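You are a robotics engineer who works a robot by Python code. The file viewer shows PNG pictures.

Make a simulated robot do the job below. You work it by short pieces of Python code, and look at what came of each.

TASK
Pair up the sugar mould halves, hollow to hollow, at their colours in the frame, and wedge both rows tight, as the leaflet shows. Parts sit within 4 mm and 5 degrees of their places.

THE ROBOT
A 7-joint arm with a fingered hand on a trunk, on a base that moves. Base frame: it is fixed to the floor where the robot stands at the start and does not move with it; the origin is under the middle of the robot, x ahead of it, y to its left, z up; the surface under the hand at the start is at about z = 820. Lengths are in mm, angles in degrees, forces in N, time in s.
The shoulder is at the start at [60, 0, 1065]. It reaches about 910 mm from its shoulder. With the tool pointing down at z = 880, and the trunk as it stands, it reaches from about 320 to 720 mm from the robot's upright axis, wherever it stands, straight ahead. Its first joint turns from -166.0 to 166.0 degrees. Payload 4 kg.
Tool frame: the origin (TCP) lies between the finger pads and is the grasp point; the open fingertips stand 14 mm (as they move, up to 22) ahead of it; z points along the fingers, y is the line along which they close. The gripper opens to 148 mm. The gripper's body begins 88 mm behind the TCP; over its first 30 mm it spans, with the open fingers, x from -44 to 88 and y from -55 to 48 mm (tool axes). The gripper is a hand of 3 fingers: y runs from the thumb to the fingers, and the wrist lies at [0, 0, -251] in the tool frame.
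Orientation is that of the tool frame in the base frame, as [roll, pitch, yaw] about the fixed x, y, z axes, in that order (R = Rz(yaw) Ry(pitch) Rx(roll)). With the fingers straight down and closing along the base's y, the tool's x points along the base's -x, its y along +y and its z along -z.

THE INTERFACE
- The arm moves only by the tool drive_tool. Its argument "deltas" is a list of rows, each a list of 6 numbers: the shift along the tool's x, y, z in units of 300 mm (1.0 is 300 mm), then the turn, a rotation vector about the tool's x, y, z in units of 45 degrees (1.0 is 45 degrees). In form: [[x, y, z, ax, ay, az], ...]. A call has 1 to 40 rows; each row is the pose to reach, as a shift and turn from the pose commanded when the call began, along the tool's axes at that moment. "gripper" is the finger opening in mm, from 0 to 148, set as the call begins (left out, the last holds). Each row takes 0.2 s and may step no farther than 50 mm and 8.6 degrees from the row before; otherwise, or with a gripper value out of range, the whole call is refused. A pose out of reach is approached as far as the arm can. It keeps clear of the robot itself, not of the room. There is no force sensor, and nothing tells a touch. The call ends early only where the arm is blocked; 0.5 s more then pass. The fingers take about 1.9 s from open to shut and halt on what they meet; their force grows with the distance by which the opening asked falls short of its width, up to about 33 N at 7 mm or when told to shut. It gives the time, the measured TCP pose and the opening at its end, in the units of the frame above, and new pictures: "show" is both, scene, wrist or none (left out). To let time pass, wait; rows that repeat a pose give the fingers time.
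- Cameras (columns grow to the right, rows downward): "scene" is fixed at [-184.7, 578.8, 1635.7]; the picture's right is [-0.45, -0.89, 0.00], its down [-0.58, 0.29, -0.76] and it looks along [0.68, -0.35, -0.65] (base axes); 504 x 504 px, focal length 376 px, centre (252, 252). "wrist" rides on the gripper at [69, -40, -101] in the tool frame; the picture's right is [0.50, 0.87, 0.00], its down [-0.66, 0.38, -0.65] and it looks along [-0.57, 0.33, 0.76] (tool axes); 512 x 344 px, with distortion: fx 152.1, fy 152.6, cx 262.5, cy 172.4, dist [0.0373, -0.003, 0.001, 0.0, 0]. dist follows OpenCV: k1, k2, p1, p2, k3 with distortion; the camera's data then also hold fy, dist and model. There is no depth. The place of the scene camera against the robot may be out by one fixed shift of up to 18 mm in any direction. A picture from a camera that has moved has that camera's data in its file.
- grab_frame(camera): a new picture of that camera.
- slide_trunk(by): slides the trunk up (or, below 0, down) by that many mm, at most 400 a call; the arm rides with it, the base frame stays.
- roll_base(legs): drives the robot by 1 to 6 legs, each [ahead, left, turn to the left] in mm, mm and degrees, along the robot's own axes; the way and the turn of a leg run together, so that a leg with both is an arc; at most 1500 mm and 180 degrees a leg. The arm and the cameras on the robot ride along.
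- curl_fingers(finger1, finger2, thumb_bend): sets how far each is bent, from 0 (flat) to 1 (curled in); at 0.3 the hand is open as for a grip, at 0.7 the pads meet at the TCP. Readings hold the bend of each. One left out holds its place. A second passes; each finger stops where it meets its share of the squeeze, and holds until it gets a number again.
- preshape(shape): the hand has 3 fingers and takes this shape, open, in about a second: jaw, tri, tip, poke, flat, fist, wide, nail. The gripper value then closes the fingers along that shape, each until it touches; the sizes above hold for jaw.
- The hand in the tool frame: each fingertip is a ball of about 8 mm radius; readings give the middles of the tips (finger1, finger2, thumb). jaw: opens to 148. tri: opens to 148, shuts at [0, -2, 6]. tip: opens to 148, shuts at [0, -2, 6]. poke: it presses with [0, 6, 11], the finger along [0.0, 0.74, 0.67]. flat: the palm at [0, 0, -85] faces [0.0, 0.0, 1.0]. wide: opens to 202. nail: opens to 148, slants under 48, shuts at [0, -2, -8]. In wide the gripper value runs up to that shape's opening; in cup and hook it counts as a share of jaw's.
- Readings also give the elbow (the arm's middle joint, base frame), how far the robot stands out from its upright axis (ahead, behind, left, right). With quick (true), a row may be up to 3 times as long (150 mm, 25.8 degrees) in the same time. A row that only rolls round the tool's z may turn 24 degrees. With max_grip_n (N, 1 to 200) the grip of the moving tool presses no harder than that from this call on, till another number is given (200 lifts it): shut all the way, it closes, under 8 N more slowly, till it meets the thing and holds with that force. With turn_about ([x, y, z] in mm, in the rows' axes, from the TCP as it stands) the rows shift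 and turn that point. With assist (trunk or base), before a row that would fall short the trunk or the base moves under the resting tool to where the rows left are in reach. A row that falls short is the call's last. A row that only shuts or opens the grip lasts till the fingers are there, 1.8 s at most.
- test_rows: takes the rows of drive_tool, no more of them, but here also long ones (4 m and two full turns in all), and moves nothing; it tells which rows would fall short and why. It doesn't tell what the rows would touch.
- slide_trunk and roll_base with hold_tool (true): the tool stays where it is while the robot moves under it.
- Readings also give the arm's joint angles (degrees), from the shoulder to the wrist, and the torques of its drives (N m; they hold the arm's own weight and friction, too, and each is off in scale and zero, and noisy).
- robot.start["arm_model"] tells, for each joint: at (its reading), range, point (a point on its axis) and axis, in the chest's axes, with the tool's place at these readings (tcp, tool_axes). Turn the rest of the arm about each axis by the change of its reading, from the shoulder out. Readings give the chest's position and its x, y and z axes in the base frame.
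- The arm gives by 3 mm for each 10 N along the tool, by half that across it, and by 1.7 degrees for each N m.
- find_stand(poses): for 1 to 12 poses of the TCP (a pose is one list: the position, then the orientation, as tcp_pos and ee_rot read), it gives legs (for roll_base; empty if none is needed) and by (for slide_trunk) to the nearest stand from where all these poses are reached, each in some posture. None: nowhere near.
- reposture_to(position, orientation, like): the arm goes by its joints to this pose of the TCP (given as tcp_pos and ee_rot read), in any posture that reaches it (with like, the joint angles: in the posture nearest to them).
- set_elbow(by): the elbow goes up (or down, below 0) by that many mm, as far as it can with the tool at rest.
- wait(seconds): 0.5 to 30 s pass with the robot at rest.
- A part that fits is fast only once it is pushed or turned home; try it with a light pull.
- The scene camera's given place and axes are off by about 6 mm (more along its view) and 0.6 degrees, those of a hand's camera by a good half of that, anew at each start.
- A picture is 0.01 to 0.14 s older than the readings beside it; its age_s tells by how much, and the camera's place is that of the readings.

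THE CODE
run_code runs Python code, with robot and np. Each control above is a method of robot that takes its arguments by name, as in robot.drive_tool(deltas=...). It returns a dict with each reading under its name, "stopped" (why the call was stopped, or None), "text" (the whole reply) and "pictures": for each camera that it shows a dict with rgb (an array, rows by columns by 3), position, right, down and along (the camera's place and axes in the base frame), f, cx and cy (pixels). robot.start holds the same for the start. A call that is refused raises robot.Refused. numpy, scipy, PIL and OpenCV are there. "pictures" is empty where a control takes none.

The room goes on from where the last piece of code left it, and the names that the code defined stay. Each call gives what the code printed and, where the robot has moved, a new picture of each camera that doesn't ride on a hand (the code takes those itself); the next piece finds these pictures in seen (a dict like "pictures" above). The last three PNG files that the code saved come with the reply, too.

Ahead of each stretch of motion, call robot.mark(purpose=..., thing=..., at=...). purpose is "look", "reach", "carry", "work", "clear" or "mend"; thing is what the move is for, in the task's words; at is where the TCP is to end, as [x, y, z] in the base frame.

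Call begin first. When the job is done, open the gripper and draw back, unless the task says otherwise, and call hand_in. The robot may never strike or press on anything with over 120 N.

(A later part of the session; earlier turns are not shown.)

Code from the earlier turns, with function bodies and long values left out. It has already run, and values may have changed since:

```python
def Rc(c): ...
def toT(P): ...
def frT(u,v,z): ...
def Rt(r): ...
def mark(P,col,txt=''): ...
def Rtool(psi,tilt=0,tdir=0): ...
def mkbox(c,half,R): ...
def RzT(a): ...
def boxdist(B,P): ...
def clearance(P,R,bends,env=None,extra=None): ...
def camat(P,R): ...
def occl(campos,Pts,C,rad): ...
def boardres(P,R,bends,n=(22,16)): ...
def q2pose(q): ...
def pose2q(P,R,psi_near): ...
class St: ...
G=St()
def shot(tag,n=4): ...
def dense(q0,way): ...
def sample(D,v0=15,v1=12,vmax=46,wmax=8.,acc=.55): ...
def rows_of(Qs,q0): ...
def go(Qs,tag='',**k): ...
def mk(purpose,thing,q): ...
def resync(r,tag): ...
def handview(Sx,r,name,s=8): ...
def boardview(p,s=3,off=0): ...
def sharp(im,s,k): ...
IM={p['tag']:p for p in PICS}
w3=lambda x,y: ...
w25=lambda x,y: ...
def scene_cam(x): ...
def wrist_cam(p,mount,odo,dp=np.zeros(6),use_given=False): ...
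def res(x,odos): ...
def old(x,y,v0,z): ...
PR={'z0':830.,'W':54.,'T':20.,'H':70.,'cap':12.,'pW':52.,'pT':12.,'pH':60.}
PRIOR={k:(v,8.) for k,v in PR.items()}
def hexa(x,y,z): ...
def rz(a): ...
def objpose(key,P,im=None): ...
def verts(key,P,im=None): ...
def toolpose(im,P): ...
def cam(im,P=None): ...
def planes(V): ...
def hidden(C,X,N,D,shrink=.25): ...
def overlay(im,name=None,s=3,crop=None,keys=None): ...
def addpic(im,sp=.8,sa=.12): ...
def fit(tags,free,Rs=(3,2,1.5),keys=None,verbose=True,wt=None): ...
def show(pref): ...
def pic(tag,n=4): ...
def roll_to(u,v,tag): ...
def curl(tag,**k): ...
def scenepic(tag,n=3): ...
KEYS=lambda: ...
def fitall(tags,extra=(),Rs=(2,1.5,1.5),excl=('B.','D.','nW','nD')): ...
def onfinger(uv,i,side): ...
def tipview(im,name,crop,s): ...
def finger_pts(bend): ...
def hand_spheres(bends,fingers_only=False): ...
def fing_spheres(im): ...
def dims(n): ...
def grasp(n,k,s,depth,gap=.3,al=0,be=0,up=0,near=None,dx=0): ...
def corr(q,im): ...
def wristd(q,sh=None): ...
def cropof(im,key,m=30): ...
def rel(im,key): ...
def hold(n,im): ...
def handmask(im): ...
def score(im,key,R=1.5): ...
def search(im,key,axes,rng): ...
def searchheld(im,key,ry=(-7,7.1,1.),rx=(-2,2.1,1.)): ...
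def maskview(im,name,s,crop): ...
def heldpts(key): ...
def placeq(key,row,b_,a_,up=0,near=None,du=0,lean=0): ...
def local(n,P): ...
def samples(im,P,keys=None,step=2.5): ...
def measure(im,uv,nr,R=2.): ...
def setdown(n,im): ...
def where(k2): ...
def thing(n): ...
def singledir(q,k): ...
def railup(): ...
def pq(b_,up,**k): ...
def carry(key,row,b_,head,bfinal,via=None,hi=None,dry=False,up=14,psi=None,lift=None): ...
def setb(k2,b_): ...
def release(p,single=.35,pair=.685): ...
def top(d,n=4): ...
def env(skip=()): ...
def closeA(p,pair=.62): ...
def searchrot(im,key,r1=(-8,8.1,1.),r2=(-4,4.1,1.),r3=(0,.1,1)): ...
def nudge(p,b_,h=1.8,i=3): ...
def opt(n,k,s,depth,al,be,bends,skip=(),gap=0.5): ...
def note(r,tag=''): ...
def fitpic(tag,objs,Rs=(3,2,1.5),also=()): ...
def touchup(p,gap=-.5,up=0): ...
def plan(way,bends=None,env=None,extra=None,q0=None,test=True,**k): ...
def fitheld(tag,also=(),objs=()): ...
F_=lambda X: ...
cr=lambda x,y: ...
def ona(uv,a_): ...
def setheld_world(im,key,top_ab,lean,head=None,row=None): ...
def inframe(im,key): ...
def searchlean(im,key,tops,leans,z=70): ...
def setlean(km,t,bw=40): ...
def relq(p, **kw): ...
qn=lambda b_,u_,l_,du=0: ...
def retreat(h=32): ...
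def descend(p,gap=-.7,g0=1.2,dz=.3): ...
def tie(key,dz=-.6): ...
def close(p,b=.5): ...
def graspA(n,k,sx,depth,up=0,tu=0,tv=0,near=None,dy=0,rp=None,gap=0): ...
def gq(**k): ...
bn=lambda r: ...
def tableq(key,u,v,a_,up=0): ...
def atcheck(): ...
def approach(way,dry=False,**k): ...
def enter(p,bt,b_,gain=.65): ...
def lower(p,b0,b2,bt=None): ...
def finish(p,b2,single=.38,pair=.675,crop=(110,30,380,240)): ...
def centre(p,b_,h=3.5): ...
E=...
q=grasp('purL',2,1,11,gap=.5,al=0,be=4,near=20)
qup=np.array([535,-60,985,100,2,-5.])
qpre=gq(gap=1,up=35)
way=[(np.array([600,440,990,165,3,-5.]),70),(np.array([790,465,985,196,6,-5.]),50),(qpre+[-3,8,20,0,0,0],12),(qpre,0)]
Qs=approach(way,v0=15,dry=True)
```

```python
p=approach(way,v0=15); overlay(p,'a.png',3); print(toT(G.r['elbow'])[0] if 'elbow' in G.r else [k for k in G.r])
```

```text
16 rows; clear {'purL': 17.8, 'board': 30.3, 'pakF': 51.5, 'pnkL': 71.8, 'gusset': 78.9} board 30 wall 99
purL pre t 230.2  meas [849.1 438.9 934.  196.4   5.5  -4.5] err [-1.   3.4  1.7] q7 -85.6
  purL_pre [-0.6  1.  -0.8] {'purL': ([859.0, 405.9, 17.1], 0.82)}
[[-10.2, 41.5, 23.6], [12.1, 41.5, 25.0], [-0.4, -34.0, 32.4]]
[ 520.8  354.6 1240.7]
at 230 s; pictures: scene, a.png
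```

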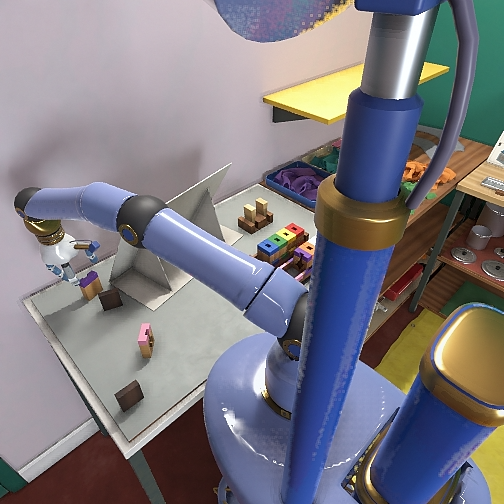

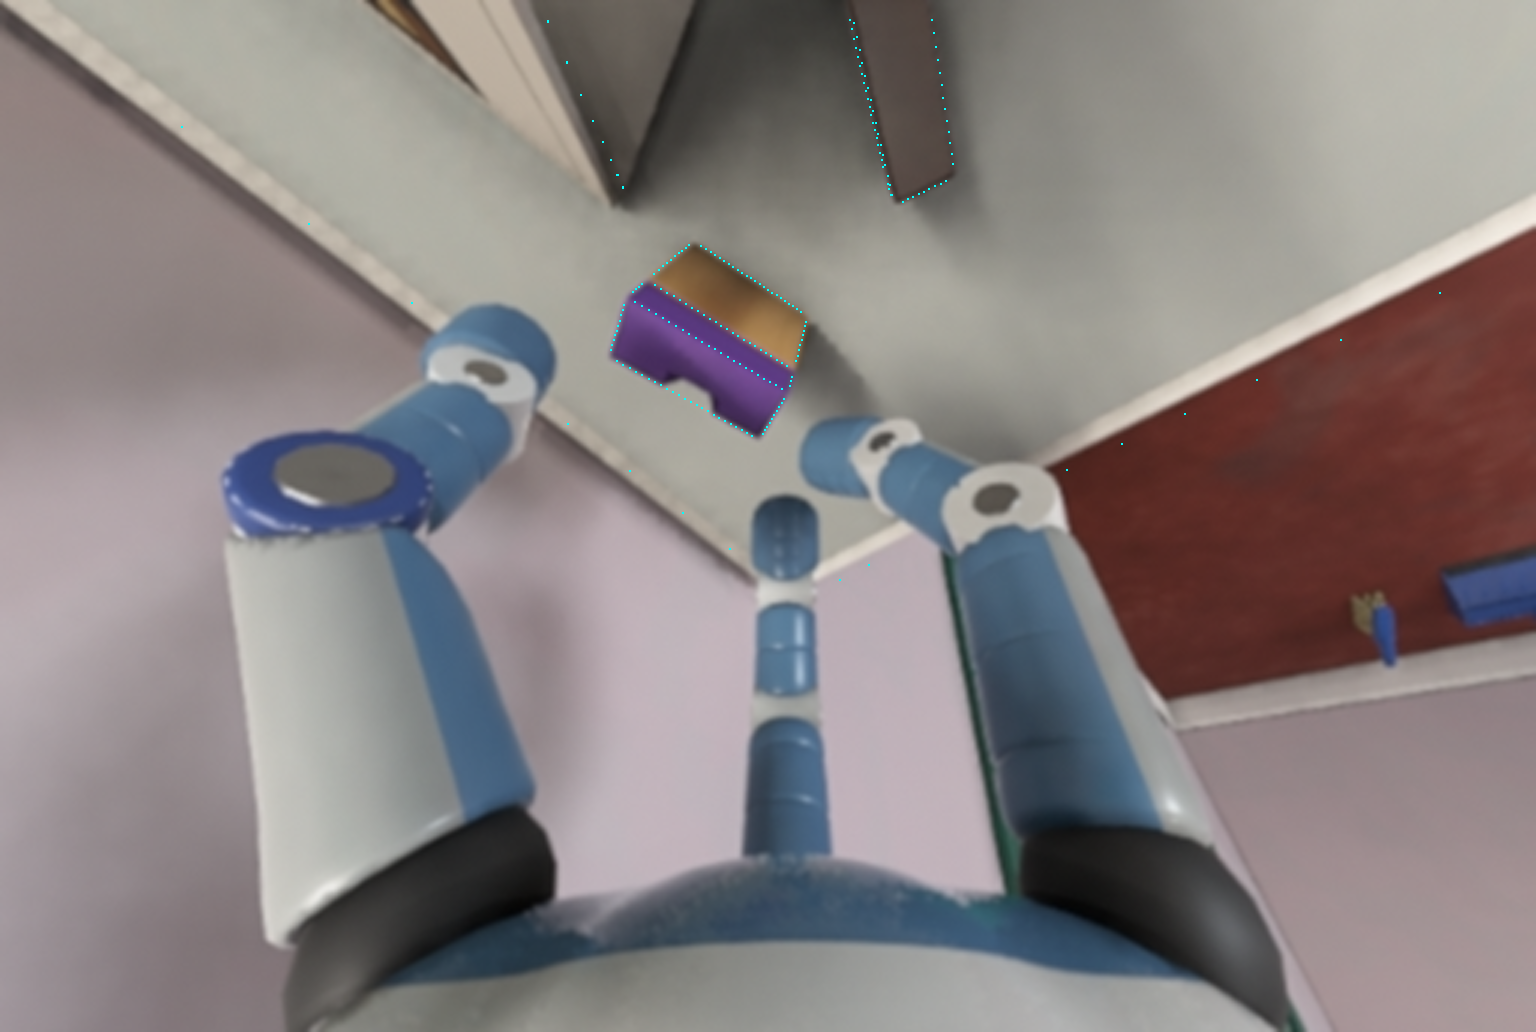

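```python
p,r=descend(p,gap=-1.0,g0=1)
if G.ok: p,key=close(p,.55)
overlay(p,'a.png',4,(110,30,380,240))
```

```text
4 rows; clear {'purL': -2.6, 'board': 17.7, 'pakF': 33.5, 'table': 49.3, 'gusset': 90.6} board 18 wall 98
purL down t 231.4  meas [850.3 430.8 899.5 196.8   5.7  -4.4] err [-0.9  1.2  2.7] q7 -86.2
  purL_at [-0.5  1.4 -1.2] {'purL': ([859.1, 405.8, 16.8], 0.7)}
[[-11.3, 33.7, -11.2], [10.9, 34.0, -9.8], [-0.6, -41.7, -2.4]]
ok False
at 231 s; pictures: scene, a.png
```

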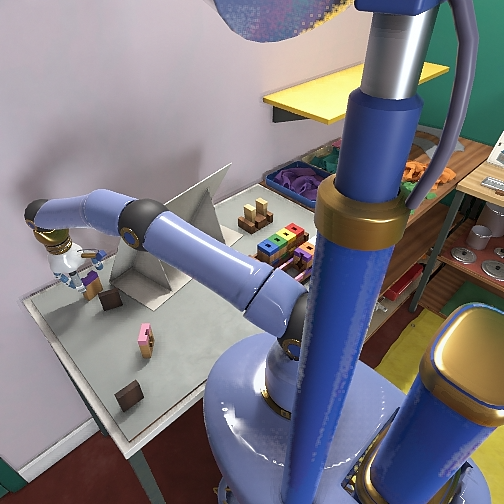

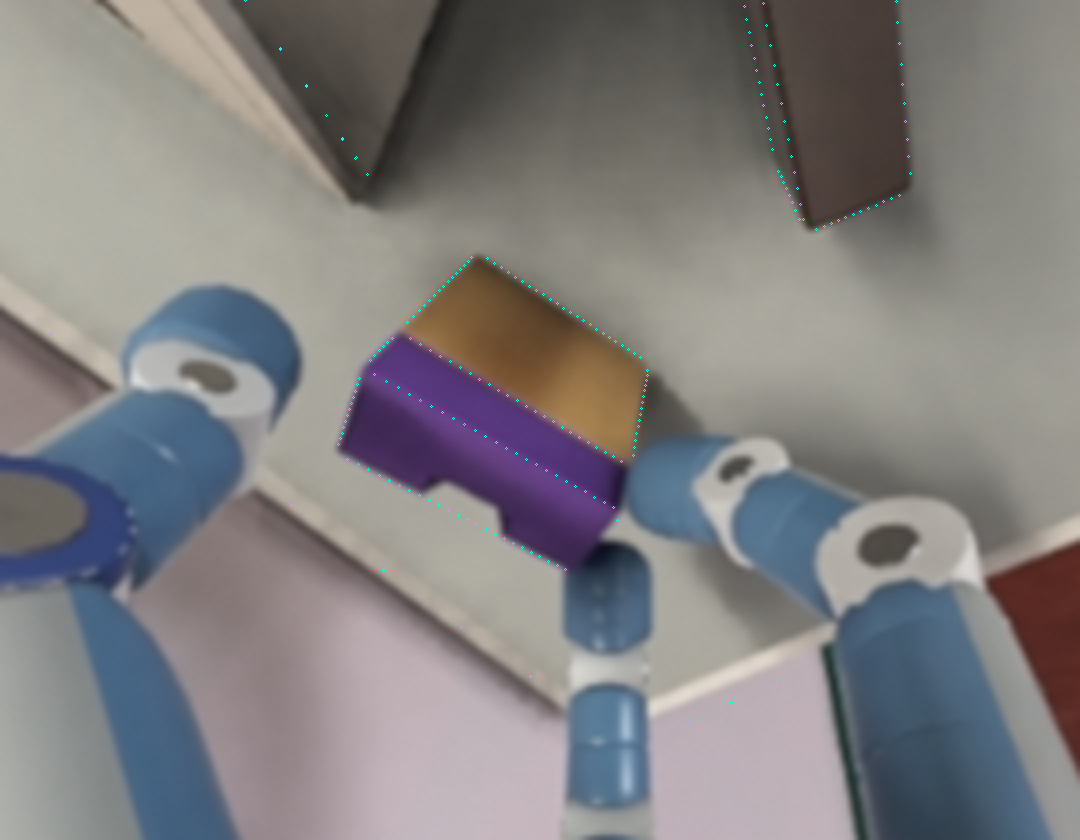

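```python
G.job['depth']=14.5
p,r=touchup(p,gap=0.)
if r[2,2]<-5 and abs(r[2,0])<3: p,key=close(p,.55)
overlay(p,'a.png',4,(110,30,380,240))
```

```text
purL touch-up t 231.9  meas [850.5 434.  894.3 196.9   5.5  -4.5] err [-0.3  1.8  2. ] q7 -85.9
  purL_at [-0.4  1.5 -0.7] {'purL': ([859.1, 405.8, 16.8], 0.71)}
[[-10.1, 36.7, -15.9], [12.1, 37.1, -14.6], [0.8, -38.7, -7.1]]
close t 233.0  meas [851.1 433.2 895.  196.8   5.4  -5. ] err [0.3 1.  2.7] q7 -85.9
  bend [0.67, 0.67, 0.47] tips [[9.4, 7.6, 8.3], [-8.3, 7.3, 7.9], [-0.7, -54.8, 7.5]] open 48.8
search 0.29 (np.float64(3.0), np.float64(0.0))
  purL_held [-0.4  1.4  0.8] {'purL@h': ([-0.6, -25.5, -4.9, 3.8, -0.1, -0.5], 0.7)}
[[ -8.9  32.6 -15. ]
 [  8.7  32.3 -13.4]
 [  0.8 -29.7 -11.2]]
bottom [859.7 406.1 833.6] lean [-1.  4.]
at 233 s; pictures: scene, a.png
```

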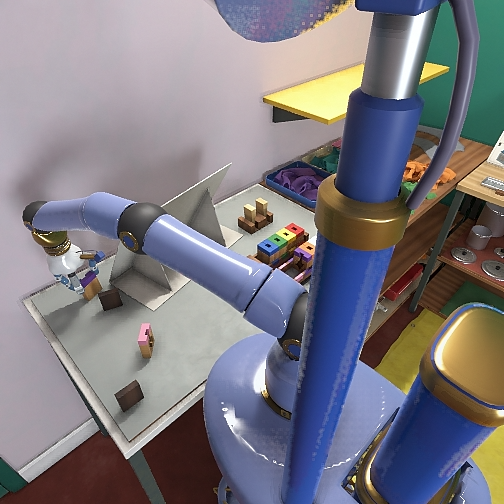

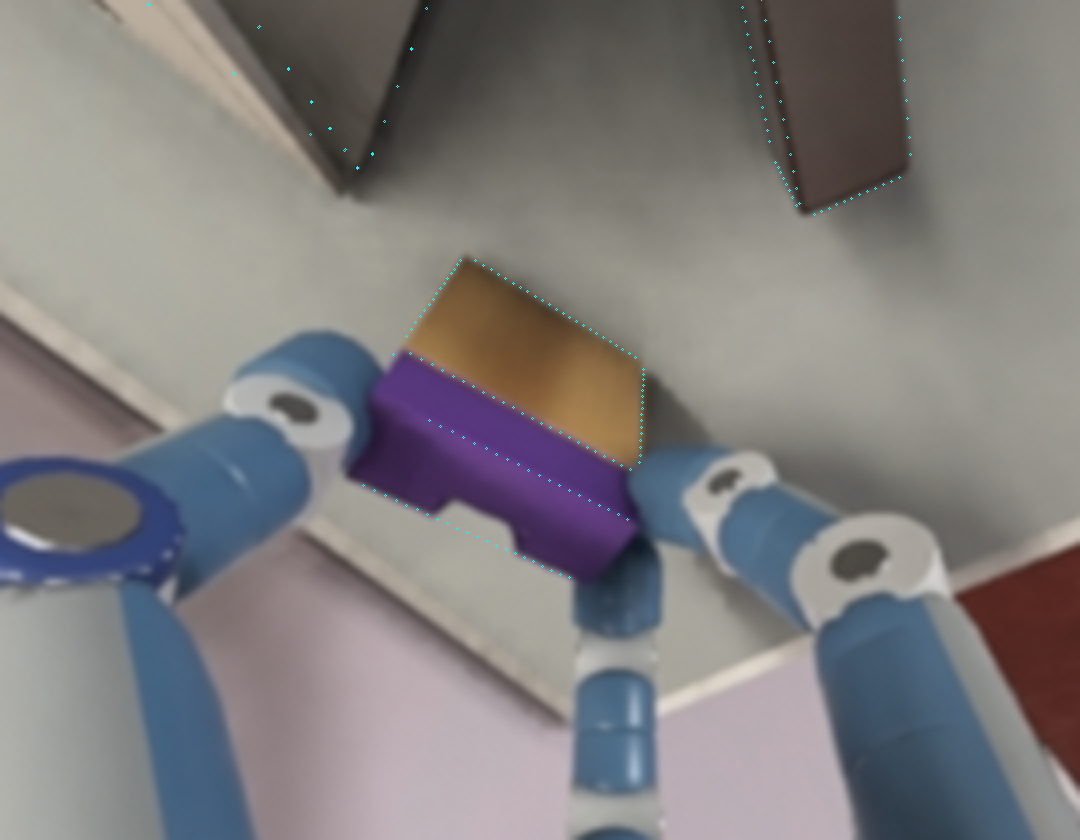

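```python
PRIOR[key+'.z']=(PR[key+'.z']-.3,.4)
kw=dict(via=[(790,465,1000,194,5,-5),(590,440,1000,160,3,-4)],hi=990,psi=90,lift=np.array([-4,12,0,0,0,0.]))
Qs=carry(key,-1,126.5,-90,110.5,dry=True,**kw); print(Qs.round())
if min(v for k,v in G.worst.items() if k not in ('purL','table'))>6:
    p,bt=carry(key,-1,126.5,-90,110.5,**kw); overlay(p,'a.png',4,(110,30,380,240))
```

```text
[521.6 -58.3 949.6  89.9  -2.1  -3.8]
22 rows; clear {'table': 2.5, 'F3': 10.4, 'F8': 10.6, 'purR': 13.0, 'board': 21.8} board 22 wall 98
[[850. 434. 905. 197.   5.  -5.]
 [849. 437. 926. 197.   5.  -5.]
 [846. 442. 962. 197.   5.  -5.]
 [818. 453. 991. 195.   5.  -5.]
 [775. 458. 996. 191.   5.  -5.]
 [730. 455. 996. 184.   5.  -5.]
 [686. 450. 996. 176.   4.  -4.]
 [642. 444. 996. 169.   4.  -4.]
 [606. 427. 996. 161.   3.  -4.]
 [584. 392. 996. 154.   3.  -4.]
 [577. 348. 995. 147.   2.  -4.]
 [571. 304. 994. 141.   2.  -4.]
 [565. 260. 993. 135.   1.  -4.]
 [559. 216. 992. 129.   1.  -4.]
 [553. 172. 991. 123.   0.  -4.]
 [547. 128. 990. 116.  -0.  -4.]
 [541.  84. 989. 110.  -1.  -4.]
 [535.  40. 989. 104.  -1.  -4.]
 [529.  -4. 988.  98.  -1.  -4.]
 [524. -43. 981.  92.  -2.  -4.]
 [522. -59. 961.  90.  -2.  -4.]
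 [521. -61. 946.  90.  -2.  -4.]]
[521.6 -58.3 949.6  89.9  -2.1  -3.8]
22 rows; clear {'table': 2.5, 'F3': 10.4, 'F8': 10.6, 'purR': 13.0, 'board': 21.8} board 22 wall 98
purL carry t 238.3  meas [520.6 -60.1 947.8  90.1  -2.1  -3.9] err [-0.7  0.7  1.7] q7 -58.1
  purL_over [ 1.5  0.9 -0. ] {'purL@h': ([-1.1, -26.0, -5.2, 3.7, -0.2, -0.6], 0.79)}
purL@h bottom [  0.3 124.3  40.4] top [  0.2 124.6 110.4] heading -89.7 lean 0.2
at 238 s; pictures: scene, a.png
```

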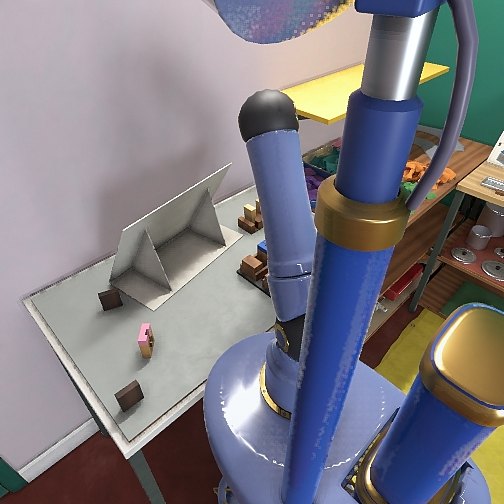

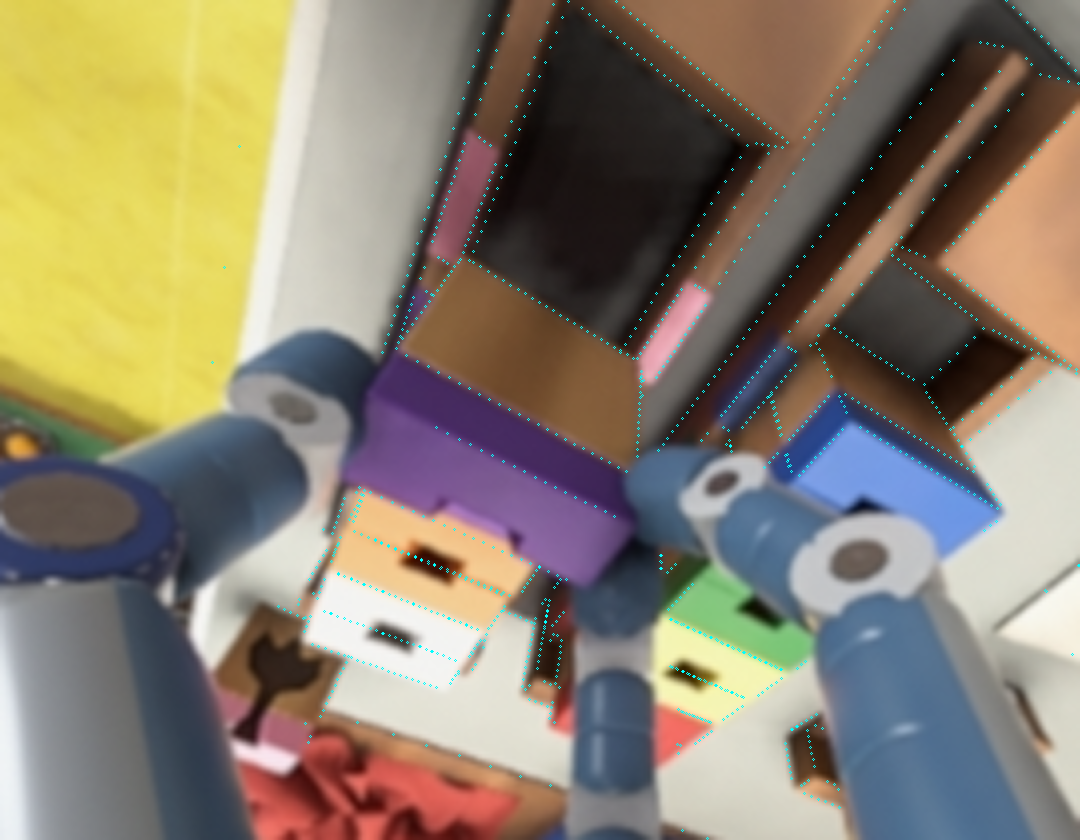

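```python
assert G.sc>.35
p=finish(p,110.5)
```

```text
purL@h bottom [  0.3 124.3  40.4] top [  0.2 124.6 110.4] heading -89.7 lean 0.2
purL centre t 239.2  meas [521.1 -67.  938.9  89.6  -2.2  -3.8] err [-0.1  1.5  1.8] q7 -58.7
  purL_over2 [ 1.7 -0.1 -0.6] {'purL@h': ([-1.1, -25.9, -5.2, 3.8, -0.2, -0.5], 0.81)}
purL@h bottom [  0.6 116.7  31. ] top [  0.6 116.9 101. ] heading -90.3 lean 0.2
purL lower t 241.1  meas [520.7 -73.1 907.7  89.6  -2.   -3.2] err [-0.1  1.6  1.4] q7 -62.2
  purL_down [1.5 0.3 0. ] {'purL@h': ([-1.1, -27.8, -5.2, 0.7, -0.8, -1.8], 0.55)}
purL@h bottom [  2.  111.2   0.5] top [ -1.7 111.2  70.4] heading -88.8 lean -0.1
ok True
open t 242.2  meas [520.8 -73.2 907.4  89.6  -2.1  -3. ] err [-0.   1.6  1.1] q7 -62.2
  bend [0.67, 0.67, 0.37] tips [[10.7, 7.9, 6.5], [-9.9, 7.6, 6.6], [-0.3, -72.8, 5.4]] open 66.9
fit {'purL_rel': (933, 0.23)}
{'whiL': [-0.8, 10.0, 90.0], 'whiN': [-0.7, 29.9, -90.2], 'oraR': [-0.6, 50.0, 89.8], 'oraL': [2.7, 70.0, -90.1], 'purR': [-0.6, 90.0, 90.3], 'purL': [0.7, 111.7, -89.7]} [[-9.7, 33.1, -13.4], [10.8, 32.6, -12.4], [0.0, -47.6, -8.8]]
at 242 s; pictures: scene, a.png
```

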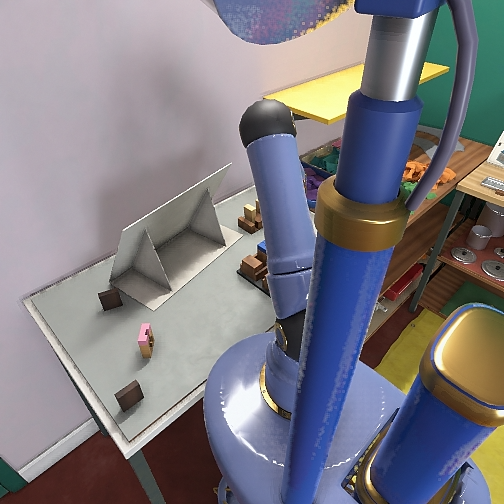

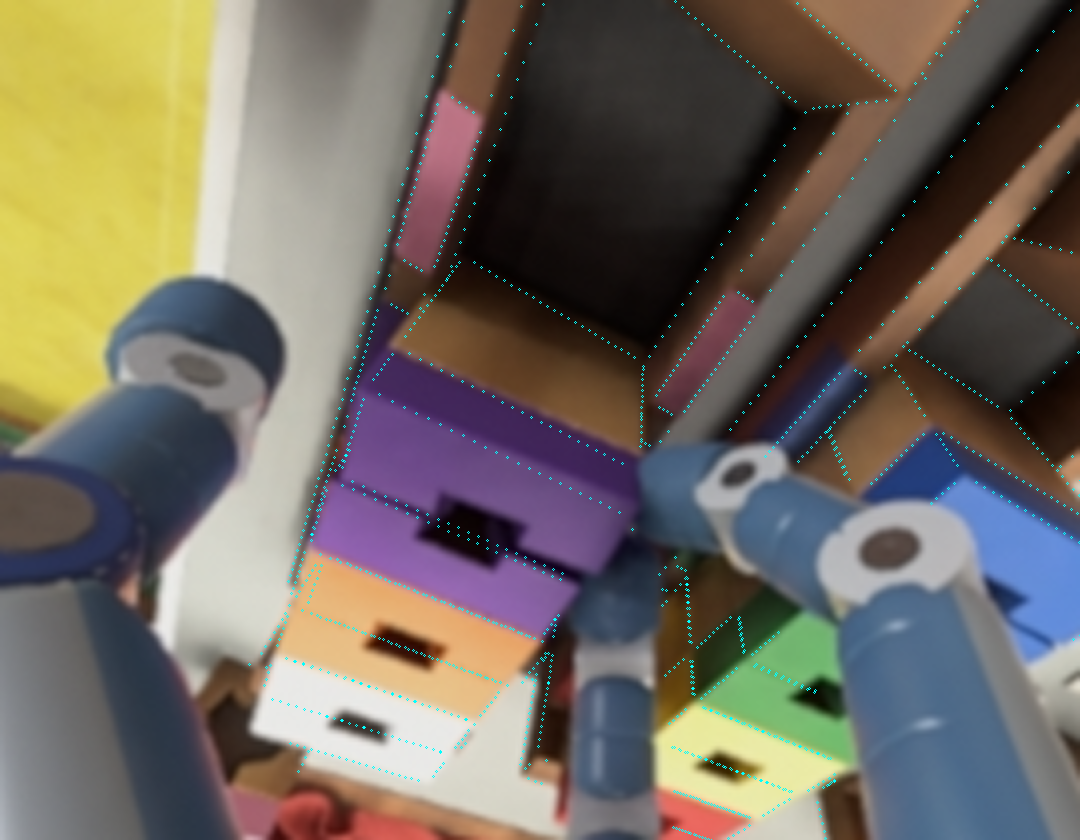

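```python
G.job=dict(n='pnkR',k=2,s=1,depth=12,al=1,be=-3,dx=0,near=90); REF=['S0','R0','redF_pre']
qpre=gq(gap=1,up=35); print(qpre,wristd(qpre),wristd(gq()))
way=retreat(55)+[(np.array([qpre[0]+4,qpre[1]+12,962,*qpre[3:]]),25),(qpre,0)]
Qs=approach(way,v0=6,dry=True); print(Qs.round())
p=approach(way,v0=6); overlay(p,'a.png',3)
```

```text
[ 489.5 -304.8  931.    80.6   -1.5   -2.8] 623.1 621.0
10 rows; clear {'purL': -2.1, 'purR': -0.9, 'oraL': 4.1, 'pnkR': 17.3, 'bluR': 19.7} board 211 wall 405
[[ 524.  -75.  913.   90.   -2.   -3.]
 [ 524.  -75.  926.   90.   -2.   -3.]
 [ 524.  -75.  948.   90.   -2.   -3.]
 [ 520. -106.  961.   89.   -2.   -3.]
 [ 513. -150.  962.   87.   -2.   -3.]
 [ 507. -194.  962.   85.   -2.   -3.]
 [ 501. -238.  962.   83.   -2.   -3.]
 [ 495. -279.  961.   81.   -2.   -3.]
 [ 491. -299.  945.   81.   -1.   -3.]
 [ 489. -305.  931.   81.   -1.   -3.]]
10 rows; clear {'purL': -2.1, 'purR': -0.9, 'oraL': 4.1, 'pnkR': 17.3, 'bluR': 19.7} board 211 wall 405
pnkR pre t 244.7  meas [ 490.6 -303.1  932.9   80.7   -1.6   -2.6] err [1.1 1.7 1.9] q7 -63.7
  pnkR_pre [ 1.2 -0.9  0. ] {'pnkR': ([458.0, -300.0, 79.4], 0.51)}
[[12.6, -40.7, 24.6], [-9.2, -40.8, 25.4], [0.8, 37.5, 27.6]]
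at 245 s; pictures: scene, a.png
```

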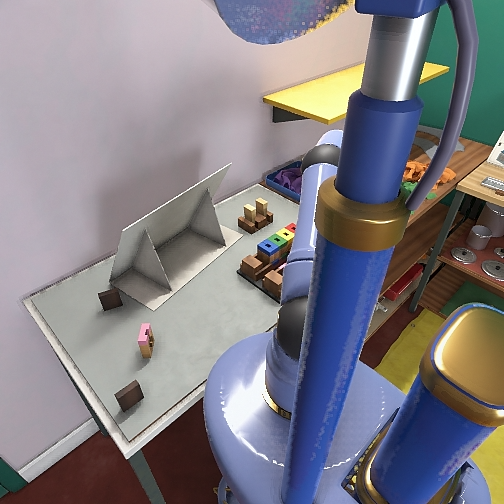

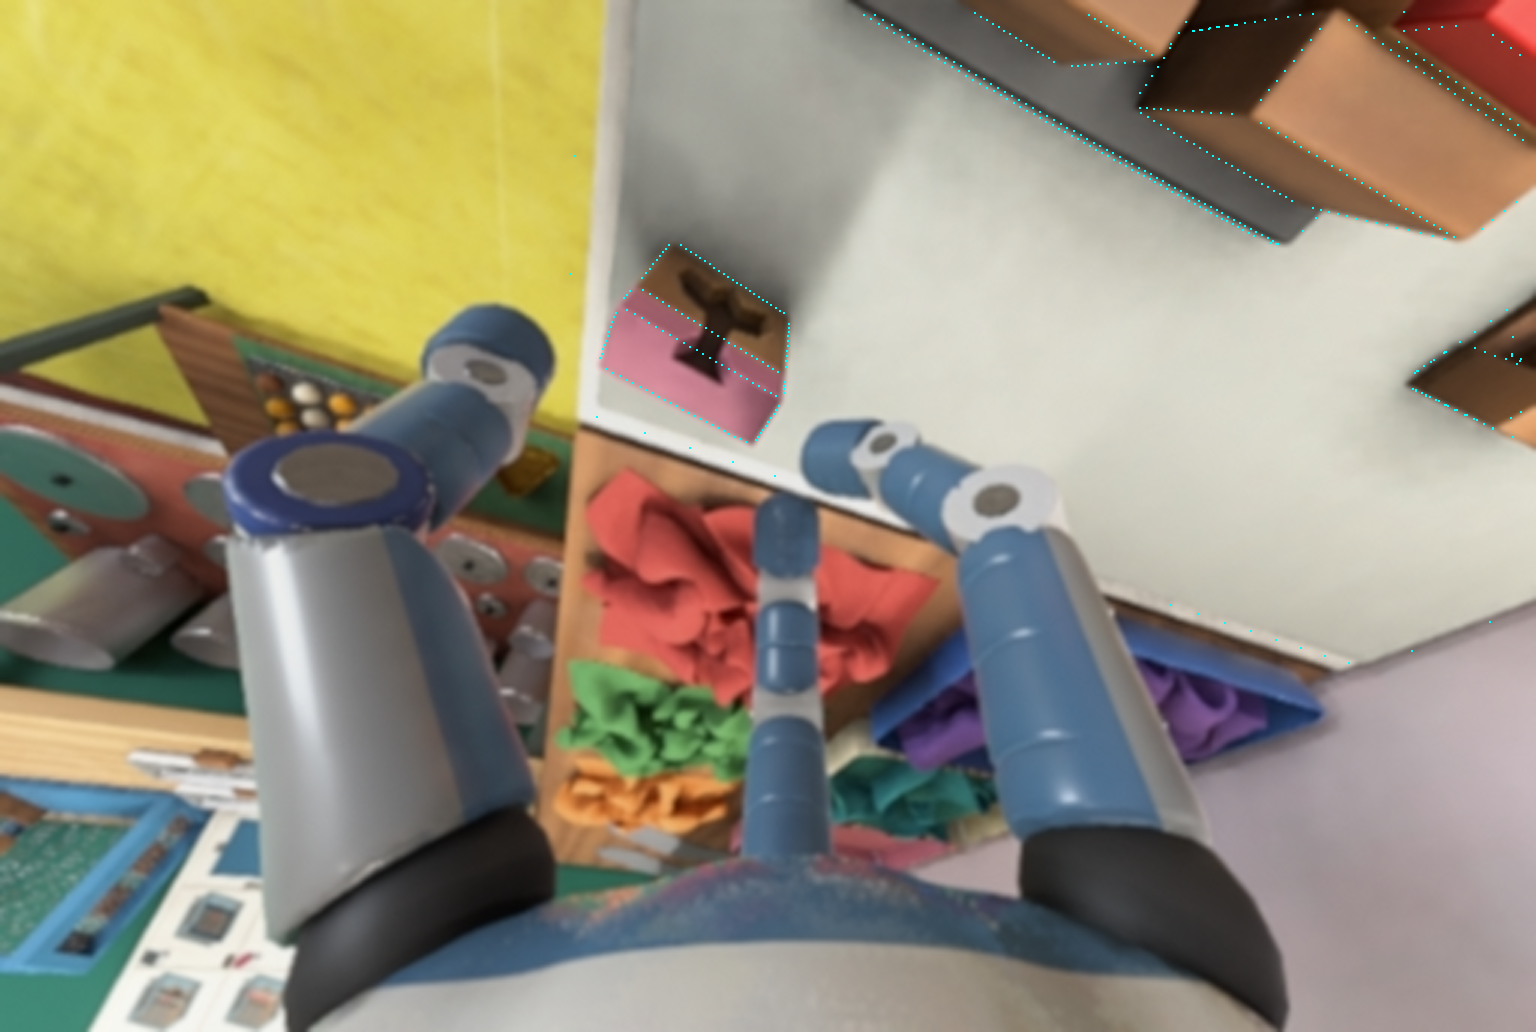

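```python
G.job['dx']=1.0
p,r=descend(p,gap=-1.0,g0=1)
if G.ok: p,key=close(p,.55)
overlay(p,'a.png',4,(110,30,380,240))
```

```text
4 rows; clear {'pnkR': 0.0, 'table': 47.7, 'F1': 68.1, 'whiL': 73.7, 'F13': 78.1} board 317 wall 443
pnkR down t 245.7  meas [ 483.6 -303.3  895.8   79.2   -1.4   -2.6] err [-1.1  1.3  1.4] q7 -64.6
  pnkR_at [1.4 0.3 0.2] {'pnkR': ([457.8, -299.8, 80.2], 0.45)}
[[11.5, -35.0, -12.3], [-10.3, -34.2, -11.5], [2.9, 43.7, -9.7]]
ok True
close t 246.8  meas [ 483.7 -303.4  896.2   79.4   -1.4   -2.6] err [-1.1  1.1  1.8] q7 -64.6
  bend [0.68, 0.68, 0.47] tips [[8.0, 7.0, 7.1], [-7.5, 6.5, 7.2], [0.0, -55.9, 6.7]] open 48.5
search 0.4 (np.float64(-1.0), np.float64(1.0))
  pnkR_held [ 1.3  0.3 -0.6] {'pnkR@h': ([0.6, -27.4, -7.9, -0.0, -1.2, -0.2], 0.58)}
[[  6.1 -34.3 -15.7]
 [ -9.3 -33.5 -15.3]
 [ -0.4  28.7 -14.1]]
bottom [ 458.2 -298.5  833.9] lean [0.2 0.9]
at 247 s; pictures: scene, a.png
```

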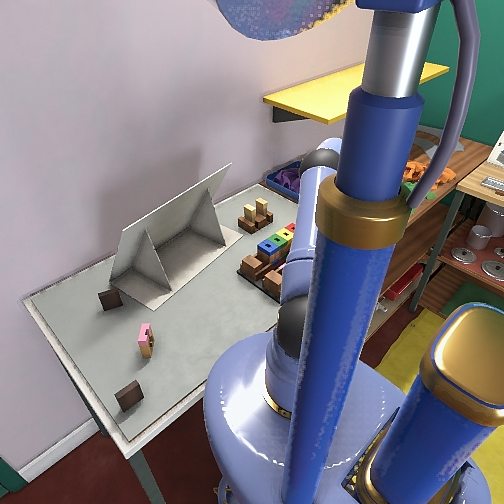

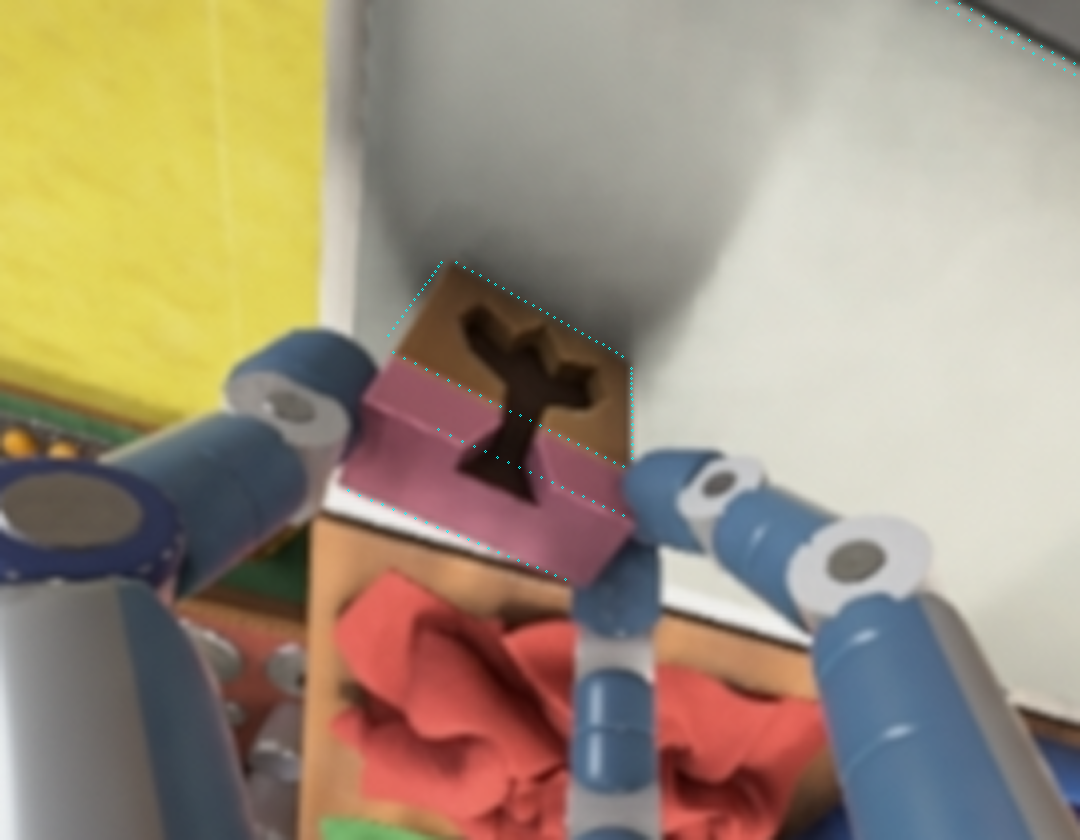

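```python
PR[key+'.z']=PRIOR[key+'.z'][0]; searchheld(p,key,(-3,3.1,.5),(-1,1.1,.5)); fitpic('pnkR_held',[key],Rs=(2,1.5,1.2)); print(rel(p,key))
kw=dict(hi=1000,psi=90)
Qs=carry(key,-1,147,90,131.5,dry=True,**kw); print(Qs.round())
if min(v for k,v in G.worst.items() if k not in ('pnkR','table'))>6:
    p,bt=carry(key,-1,147,90,131.5,**kw); overlay(p,'a.png',4,(110,30,380,240))
```

```text
search 0.48 (np.float64(-0.5), np.float64(-1.0))
  pnkR_held [ 1.4  0.3 -0.6] {'pnkR@h': ([-0.3, -27.0, -6.5, -0.1, -0.9, -0.2], 0.52)}
[[  7.  -33.9 -14.4]
 [ -8.5 -33.1 -14. ]
 [  0.5  29.1 -12.7]]
[523.1 -38.5 948.5  88.8  -1.   -2. ]
11 rows; clear {'table': 5.7, 'purL': 7.5, 'F3': 12.8, 'F8': 12.9, 'purR': 17.2} board 208 wall 411
[[ 485. -305.  908.   79.   -1.   -3.]
 [ 485. -305.  930.   79.   -1.   -3.]
 [ 485. -303.  969.   79.   -1.   -3.]
 [ 489. -272.  998.   80.   -1.   -3.]
 [ 496. -227.  999.   82.   -1.   -3.]
 [ 502. -181.  999.   84.   -1.   -3.]
 [ 509. -136.  999.   85.   -1.   -3.]
 [ 515.  -91.  999.   87.   -1.   -3.]
 [ 521.  -51.  988.   88.   -1.   -3.]
 [ 523.  -40.  963.   89.   -1.   -3.]
 [ 523.  -40.  947.   89.   -1.   -3.]]
[523.1 -38.5 948.5  88.8  -1.   -2. ]
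11 rows; clear {'table': 5.7, 'purL': 7.5, 'F3': 12.8, 'F8': 12.9, 'purR': 17.2} board 208 wall 411
pnkR carry t 249.5  meas [522.  -38.3 948.2  88.7  -1.   -2.7] err [-0.8  1.3  0.8] q7 -55.9
  pnkR_over [ 1.5  0.4 -0.4] {'pnkR@h': ([-0.8, -25.2, -6.4, 1.4, -0.6, 1.1], 0.62)}
pnkR@h bottom [  0.6 146.2  41.1] top [  2.2 146.8 111.1] heading 88.4 lean 0.5
at 249 s; pictures: scene, a.png
```

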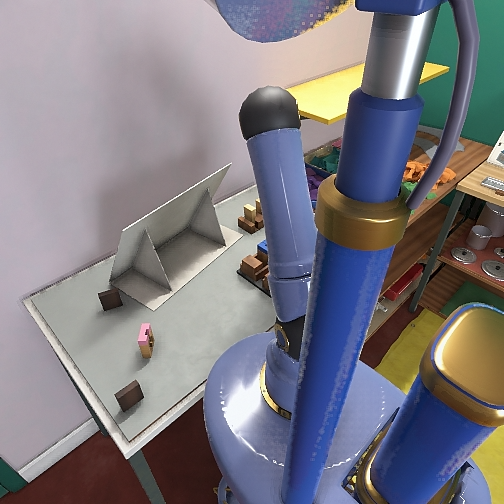

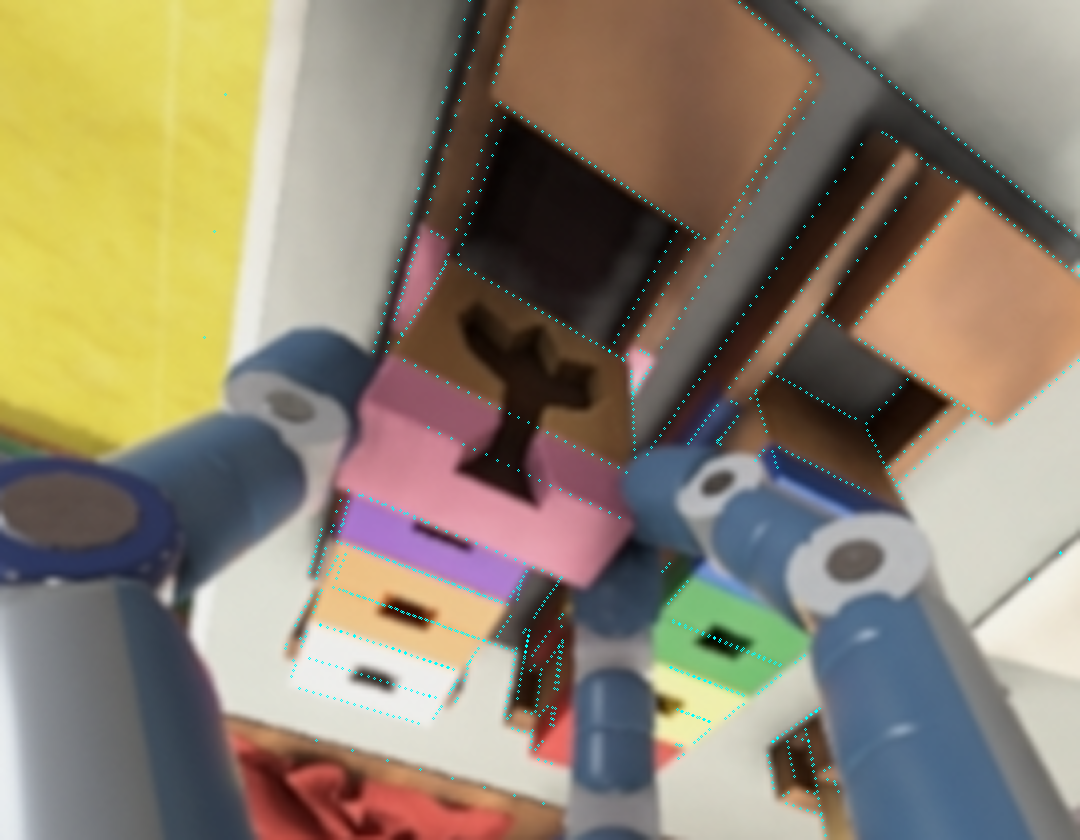

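```python
assert G.sc>.35
p=finish(p,131.0)
```

```text
pnkR@h bottom [  0.6 146.2  41.1] top [  2.2 146.8 111.1] heading 88.4 lean 0.5
pnkR centre t 250.3  meas [520.5 -47.3 941.   90.4   0.3  -2.1] err [-0.3  0.9  2.7] q7 -60.6
  pnkR_over2 [ 0.4  0.4 -1.3] {'pnkR@h': ([-0.8, -26.1, -6.4, 0.6, -0.7, 0.5], 0.67)}
pnkR@h bottom [ -0.7 137.4  32.4] top [ -1.4 137.4 102.4] heading 90.8 lean -0.0
pnkR enter t 251.2  meas [520.7 -47.3 931.1  89.6  -0.   -2.4] err [-1.2  1.5  2.5] q7 -60.9
  pnkR_in [ 2.1 -0.2 -1.2] {'pnkR@h': ([-0.8, -26.3, -6.4, 0.3, -0.7, 0.4], 0.64)}
pnkR@h bottom [  0.7 136.2  22.8] top [  0.1 136.5  92.8] heading 90.1 lean 0.3
entered True
pnkR lower t 252.5  meas [521.7 -52.7 906.7  89.5  -0.6  -1.9] err [-0.5  1.7  1. ] q7 -62.3
  pnkR_down [ 1.  -0.2  0.8] {'pnkR@h': ([-0.8, -26.0, -6.4, 0.2, -0.8, 0.2], 0.49)}
pnkR@h bottom [  0.5 131.6   0.7] top [  0.4 131.4  70.7] heading 90.3 lean -0.2
ok True
open t 253.7  meas [521.5 -52.7 906.8  89.5  -0.6  -1.8] err [-0.6  1.7  1.1] q7 -62.3
  bend [0.67, 0.68, 0.37] tips [[10.4, 6.8, 6.7], [-9.0, 6.8, 6.9], [-0.1, -75.6, 5.5]] open 67.4
fit {'pnkR_rel': (942, 0.2)}
{'whiL': [-0.8, 10.0, 90.0], 'whiN': [-0.7, 29.9, -90.2], 'oraR': [-0.6, 50.0, 89.8], 'oraL': [2.7, 70.0, -90.1], 'purR': [-0.6, 90.0, 89.8], 'purL': [0.3, 111.2, -89.5], 'pnkR': [0.3, 131.2, 90.2]} [[10.2, -33.0, -14.3], [-9.2, -32.7, -13.9], [0.8, 49.5, -11.9]]
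at 254 s; pictures: scene, a.png
```

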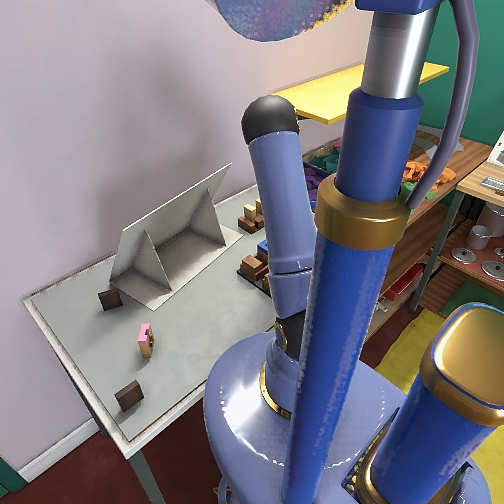

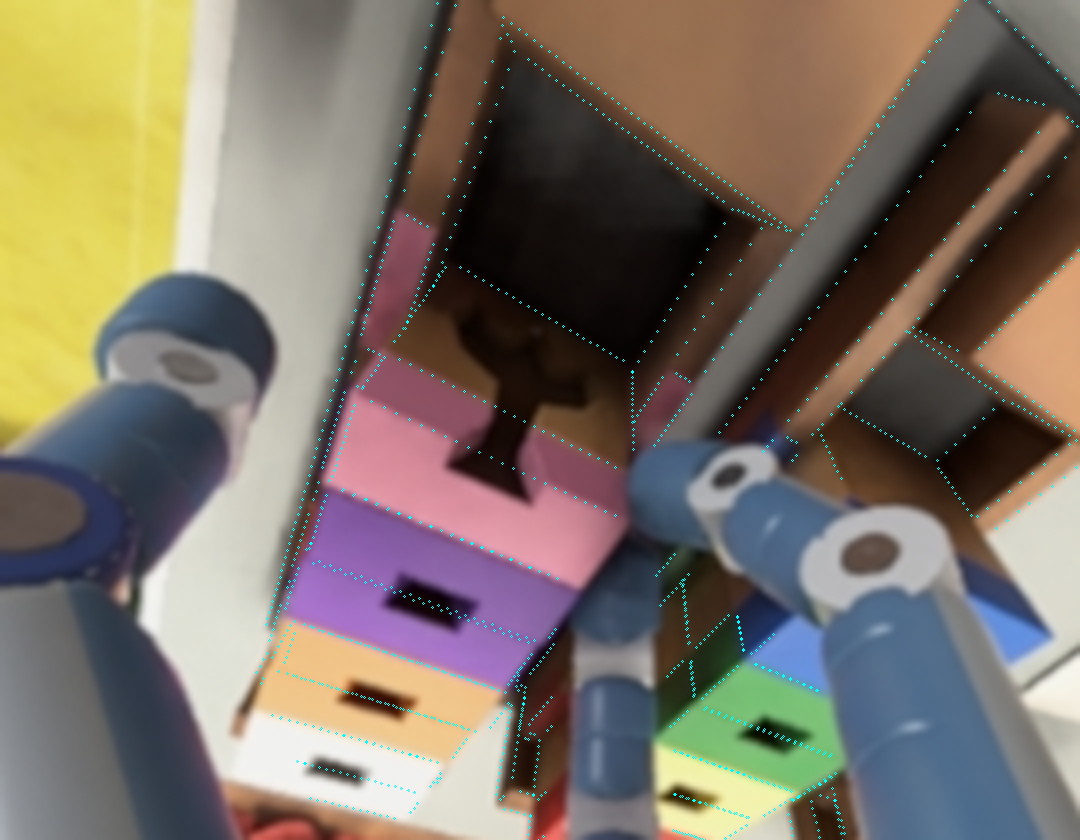

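```python
G.job=dict(n='pnkL',k=2,s=-1,depth=12,al=1,be=0,dx=0,near=90); REF=['S0','L1','yelL_pre']
qpre=gq(gap=1,up=35); print(qpre,wristd(qpre),wristd(gq()))
way=retreat(55)+[(np.array([qpre[0]-8,qpre[1]-25,962,*qpre[3:]]),30),(qpre,0)]
Qs=approach(way,v0=6,dry=True); print(Qs.round())
p=approach(way,v0=6); overlay(p,'a.png',3)
```

```text
[606.8 374.7 931.   47.4  -0.7   0.7] 413.9 411.1
15 rows; clear {'purL': -1.3, 'pnkR': -1.3, 'purR': 7.6, 'pnkL': 17.4, 'bluL': 18.3} board 77 wall 328
[[525. -54. 912.  90.  -1.  -2.]
 [525. -54. 924.  90.  -1.  -2.]
 [525. -54. 945.  89.  -1.  -2.]
 [530. -30. 961.  87.  -1.  -2.]
 [538.  13. 961.  83.  -1.  -1.]
 [545.  55. 961.  78.  -1.  -1.]
 [553.  97. 961.  74.  -1.  -1.]
 [561. 140. 961.  69.  -1.  -1.]
 [568. 182. 961.  65.  -1.  -0.]
 [576. 224. 962.  60.  -1.  -0.]
 [584. 267. 962.  56.  -1.   0.]
 [591. 309. 962.  52.  -1.   0.]
 [599. 347. 956.  48.  -1.   1.]
 [604. 366. 942.  47.  -1.   1.]
 [607. 375. 931.  47.  -1.   1.]]
15 rows; clear {'purL': -1.3, 'pnkR': -1.3, 'purR': 7.6, 'pnkL': 17.4, 'bluL': 18.3} board 77 wall 328
pnkL pre t 257.1  meas [606.  375.9 932.   47.4  -0.7   0.7] err [-0.7  1.1  1. ] q7 37.3
  pnkL_pre [ 1.  -0.1 -0.3] {'pnkL': ([584.1, 395.8, -132.7], 0.5)}
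[[-12.8, 37.5, 23.8], [10.1, 37.6, 23.6], [-0.2, -39.9, 25.0]]
at 257 s; pictures: scene, a.png
```

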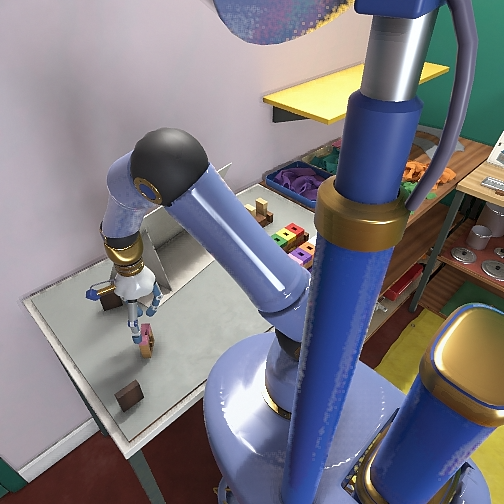

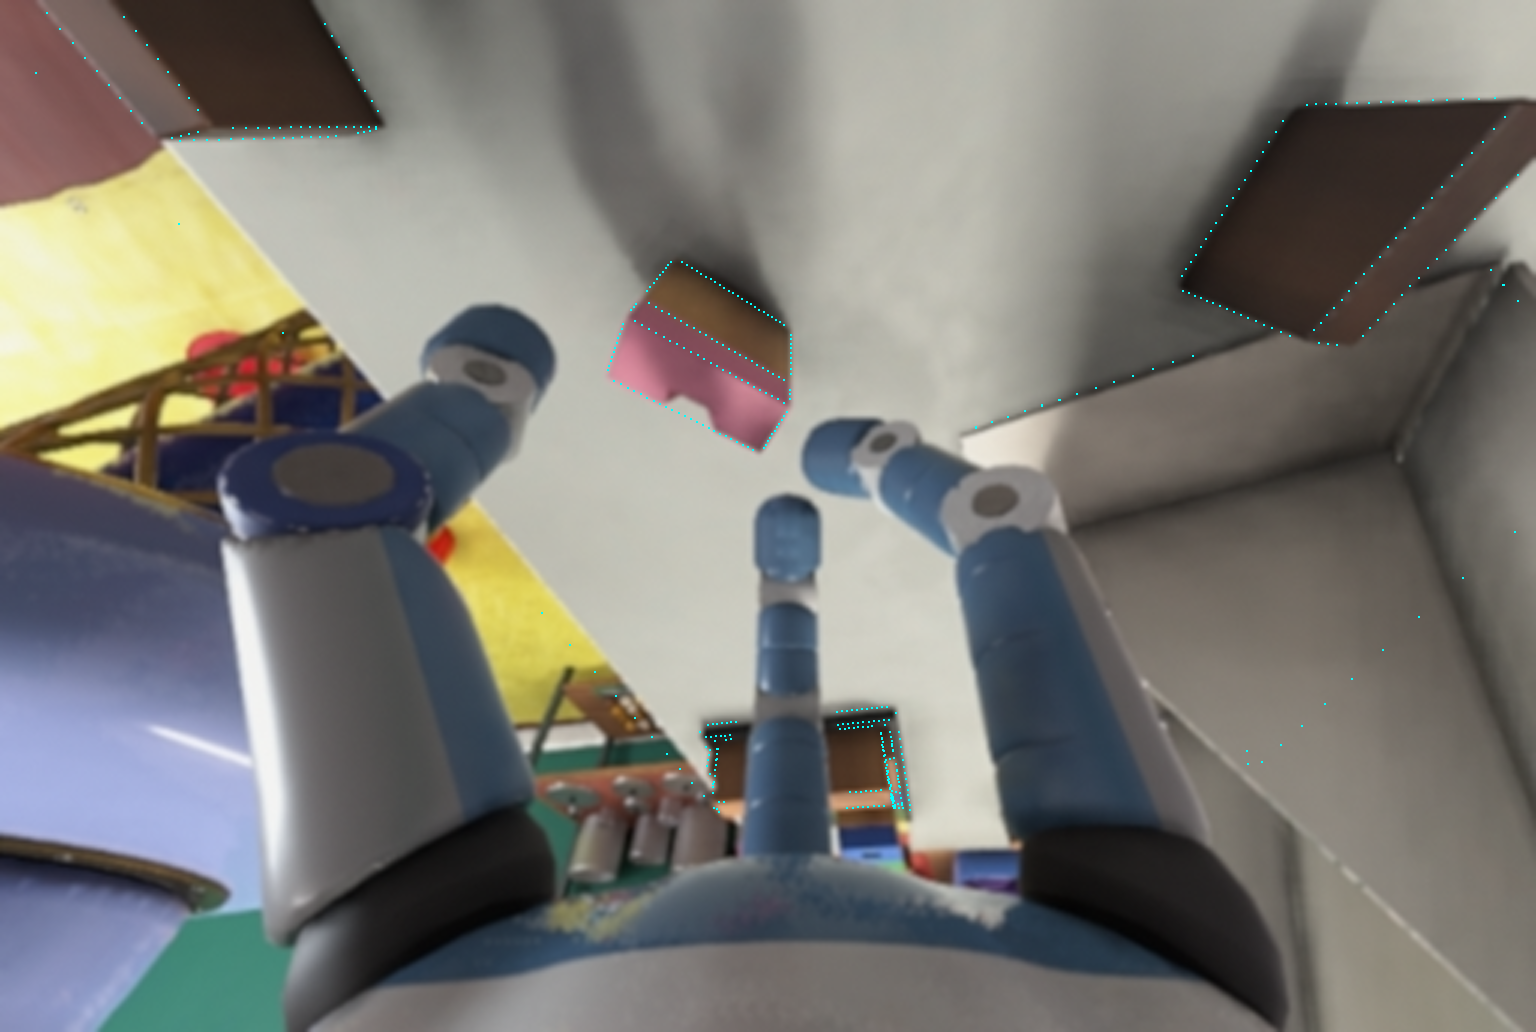

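```python
G.job['dx']=-.3
p,r=descend(p,gap=-1.0,g0=1)
if G.ok: p,key=close(p,.55)
overlay(p,'a.png',4,(110,30,380,240))
```

```text
4 rows; clear {'pnkL': 0.5, 'table': 49.5, 'pakN': 69.3, 'board': 74.7, 'gusset': 104.4} board 75 wall 327
pnkL down t 258.2  meas [605.1 377.1 897.2  47.5  -0.6   0.7] err [-0.4  1.5  1.6] q7 34.8
  pnkL_at [-0.3  0.5 -0.4] {'pnkL': ([584.1, 395.8, -132.9], 0.48)}
[[-13.1, 34.5, -11.1], [9.8, 34.6, -11.4], [-0.2, -42.9, -9.9]]
ok True
close t 259.5  meas [605.1 377.  897.7  47.5  -0.6   0.7] err [-0.3  1.4  2.1] q7 34.8
  bend [0.68, 0.68, 0.46] tips [[7.8, 6.8, 7.1], [-9.2, 5.9, 7.7], [-0.6, -56.2, 6.9]] open 48.7
search 0.36 (np.float64(1.0), np.float64(1.0))
  pnkL_held [-0.3  0.5 -0.2] {'pnkL@h': ([-1.5, -26.0, -4.6, 0.7, 0.4, 1.0], 0.46)}
[[-10.1  32.5 -11.9]
 [  7.   32.  -12.4]
 [ -0.2 -30.3 -11.4]]
bottom [584.5 394.8 832.5] lean [ 0.2 -0.7]
at 259 s; pictures: scene, a.png
```

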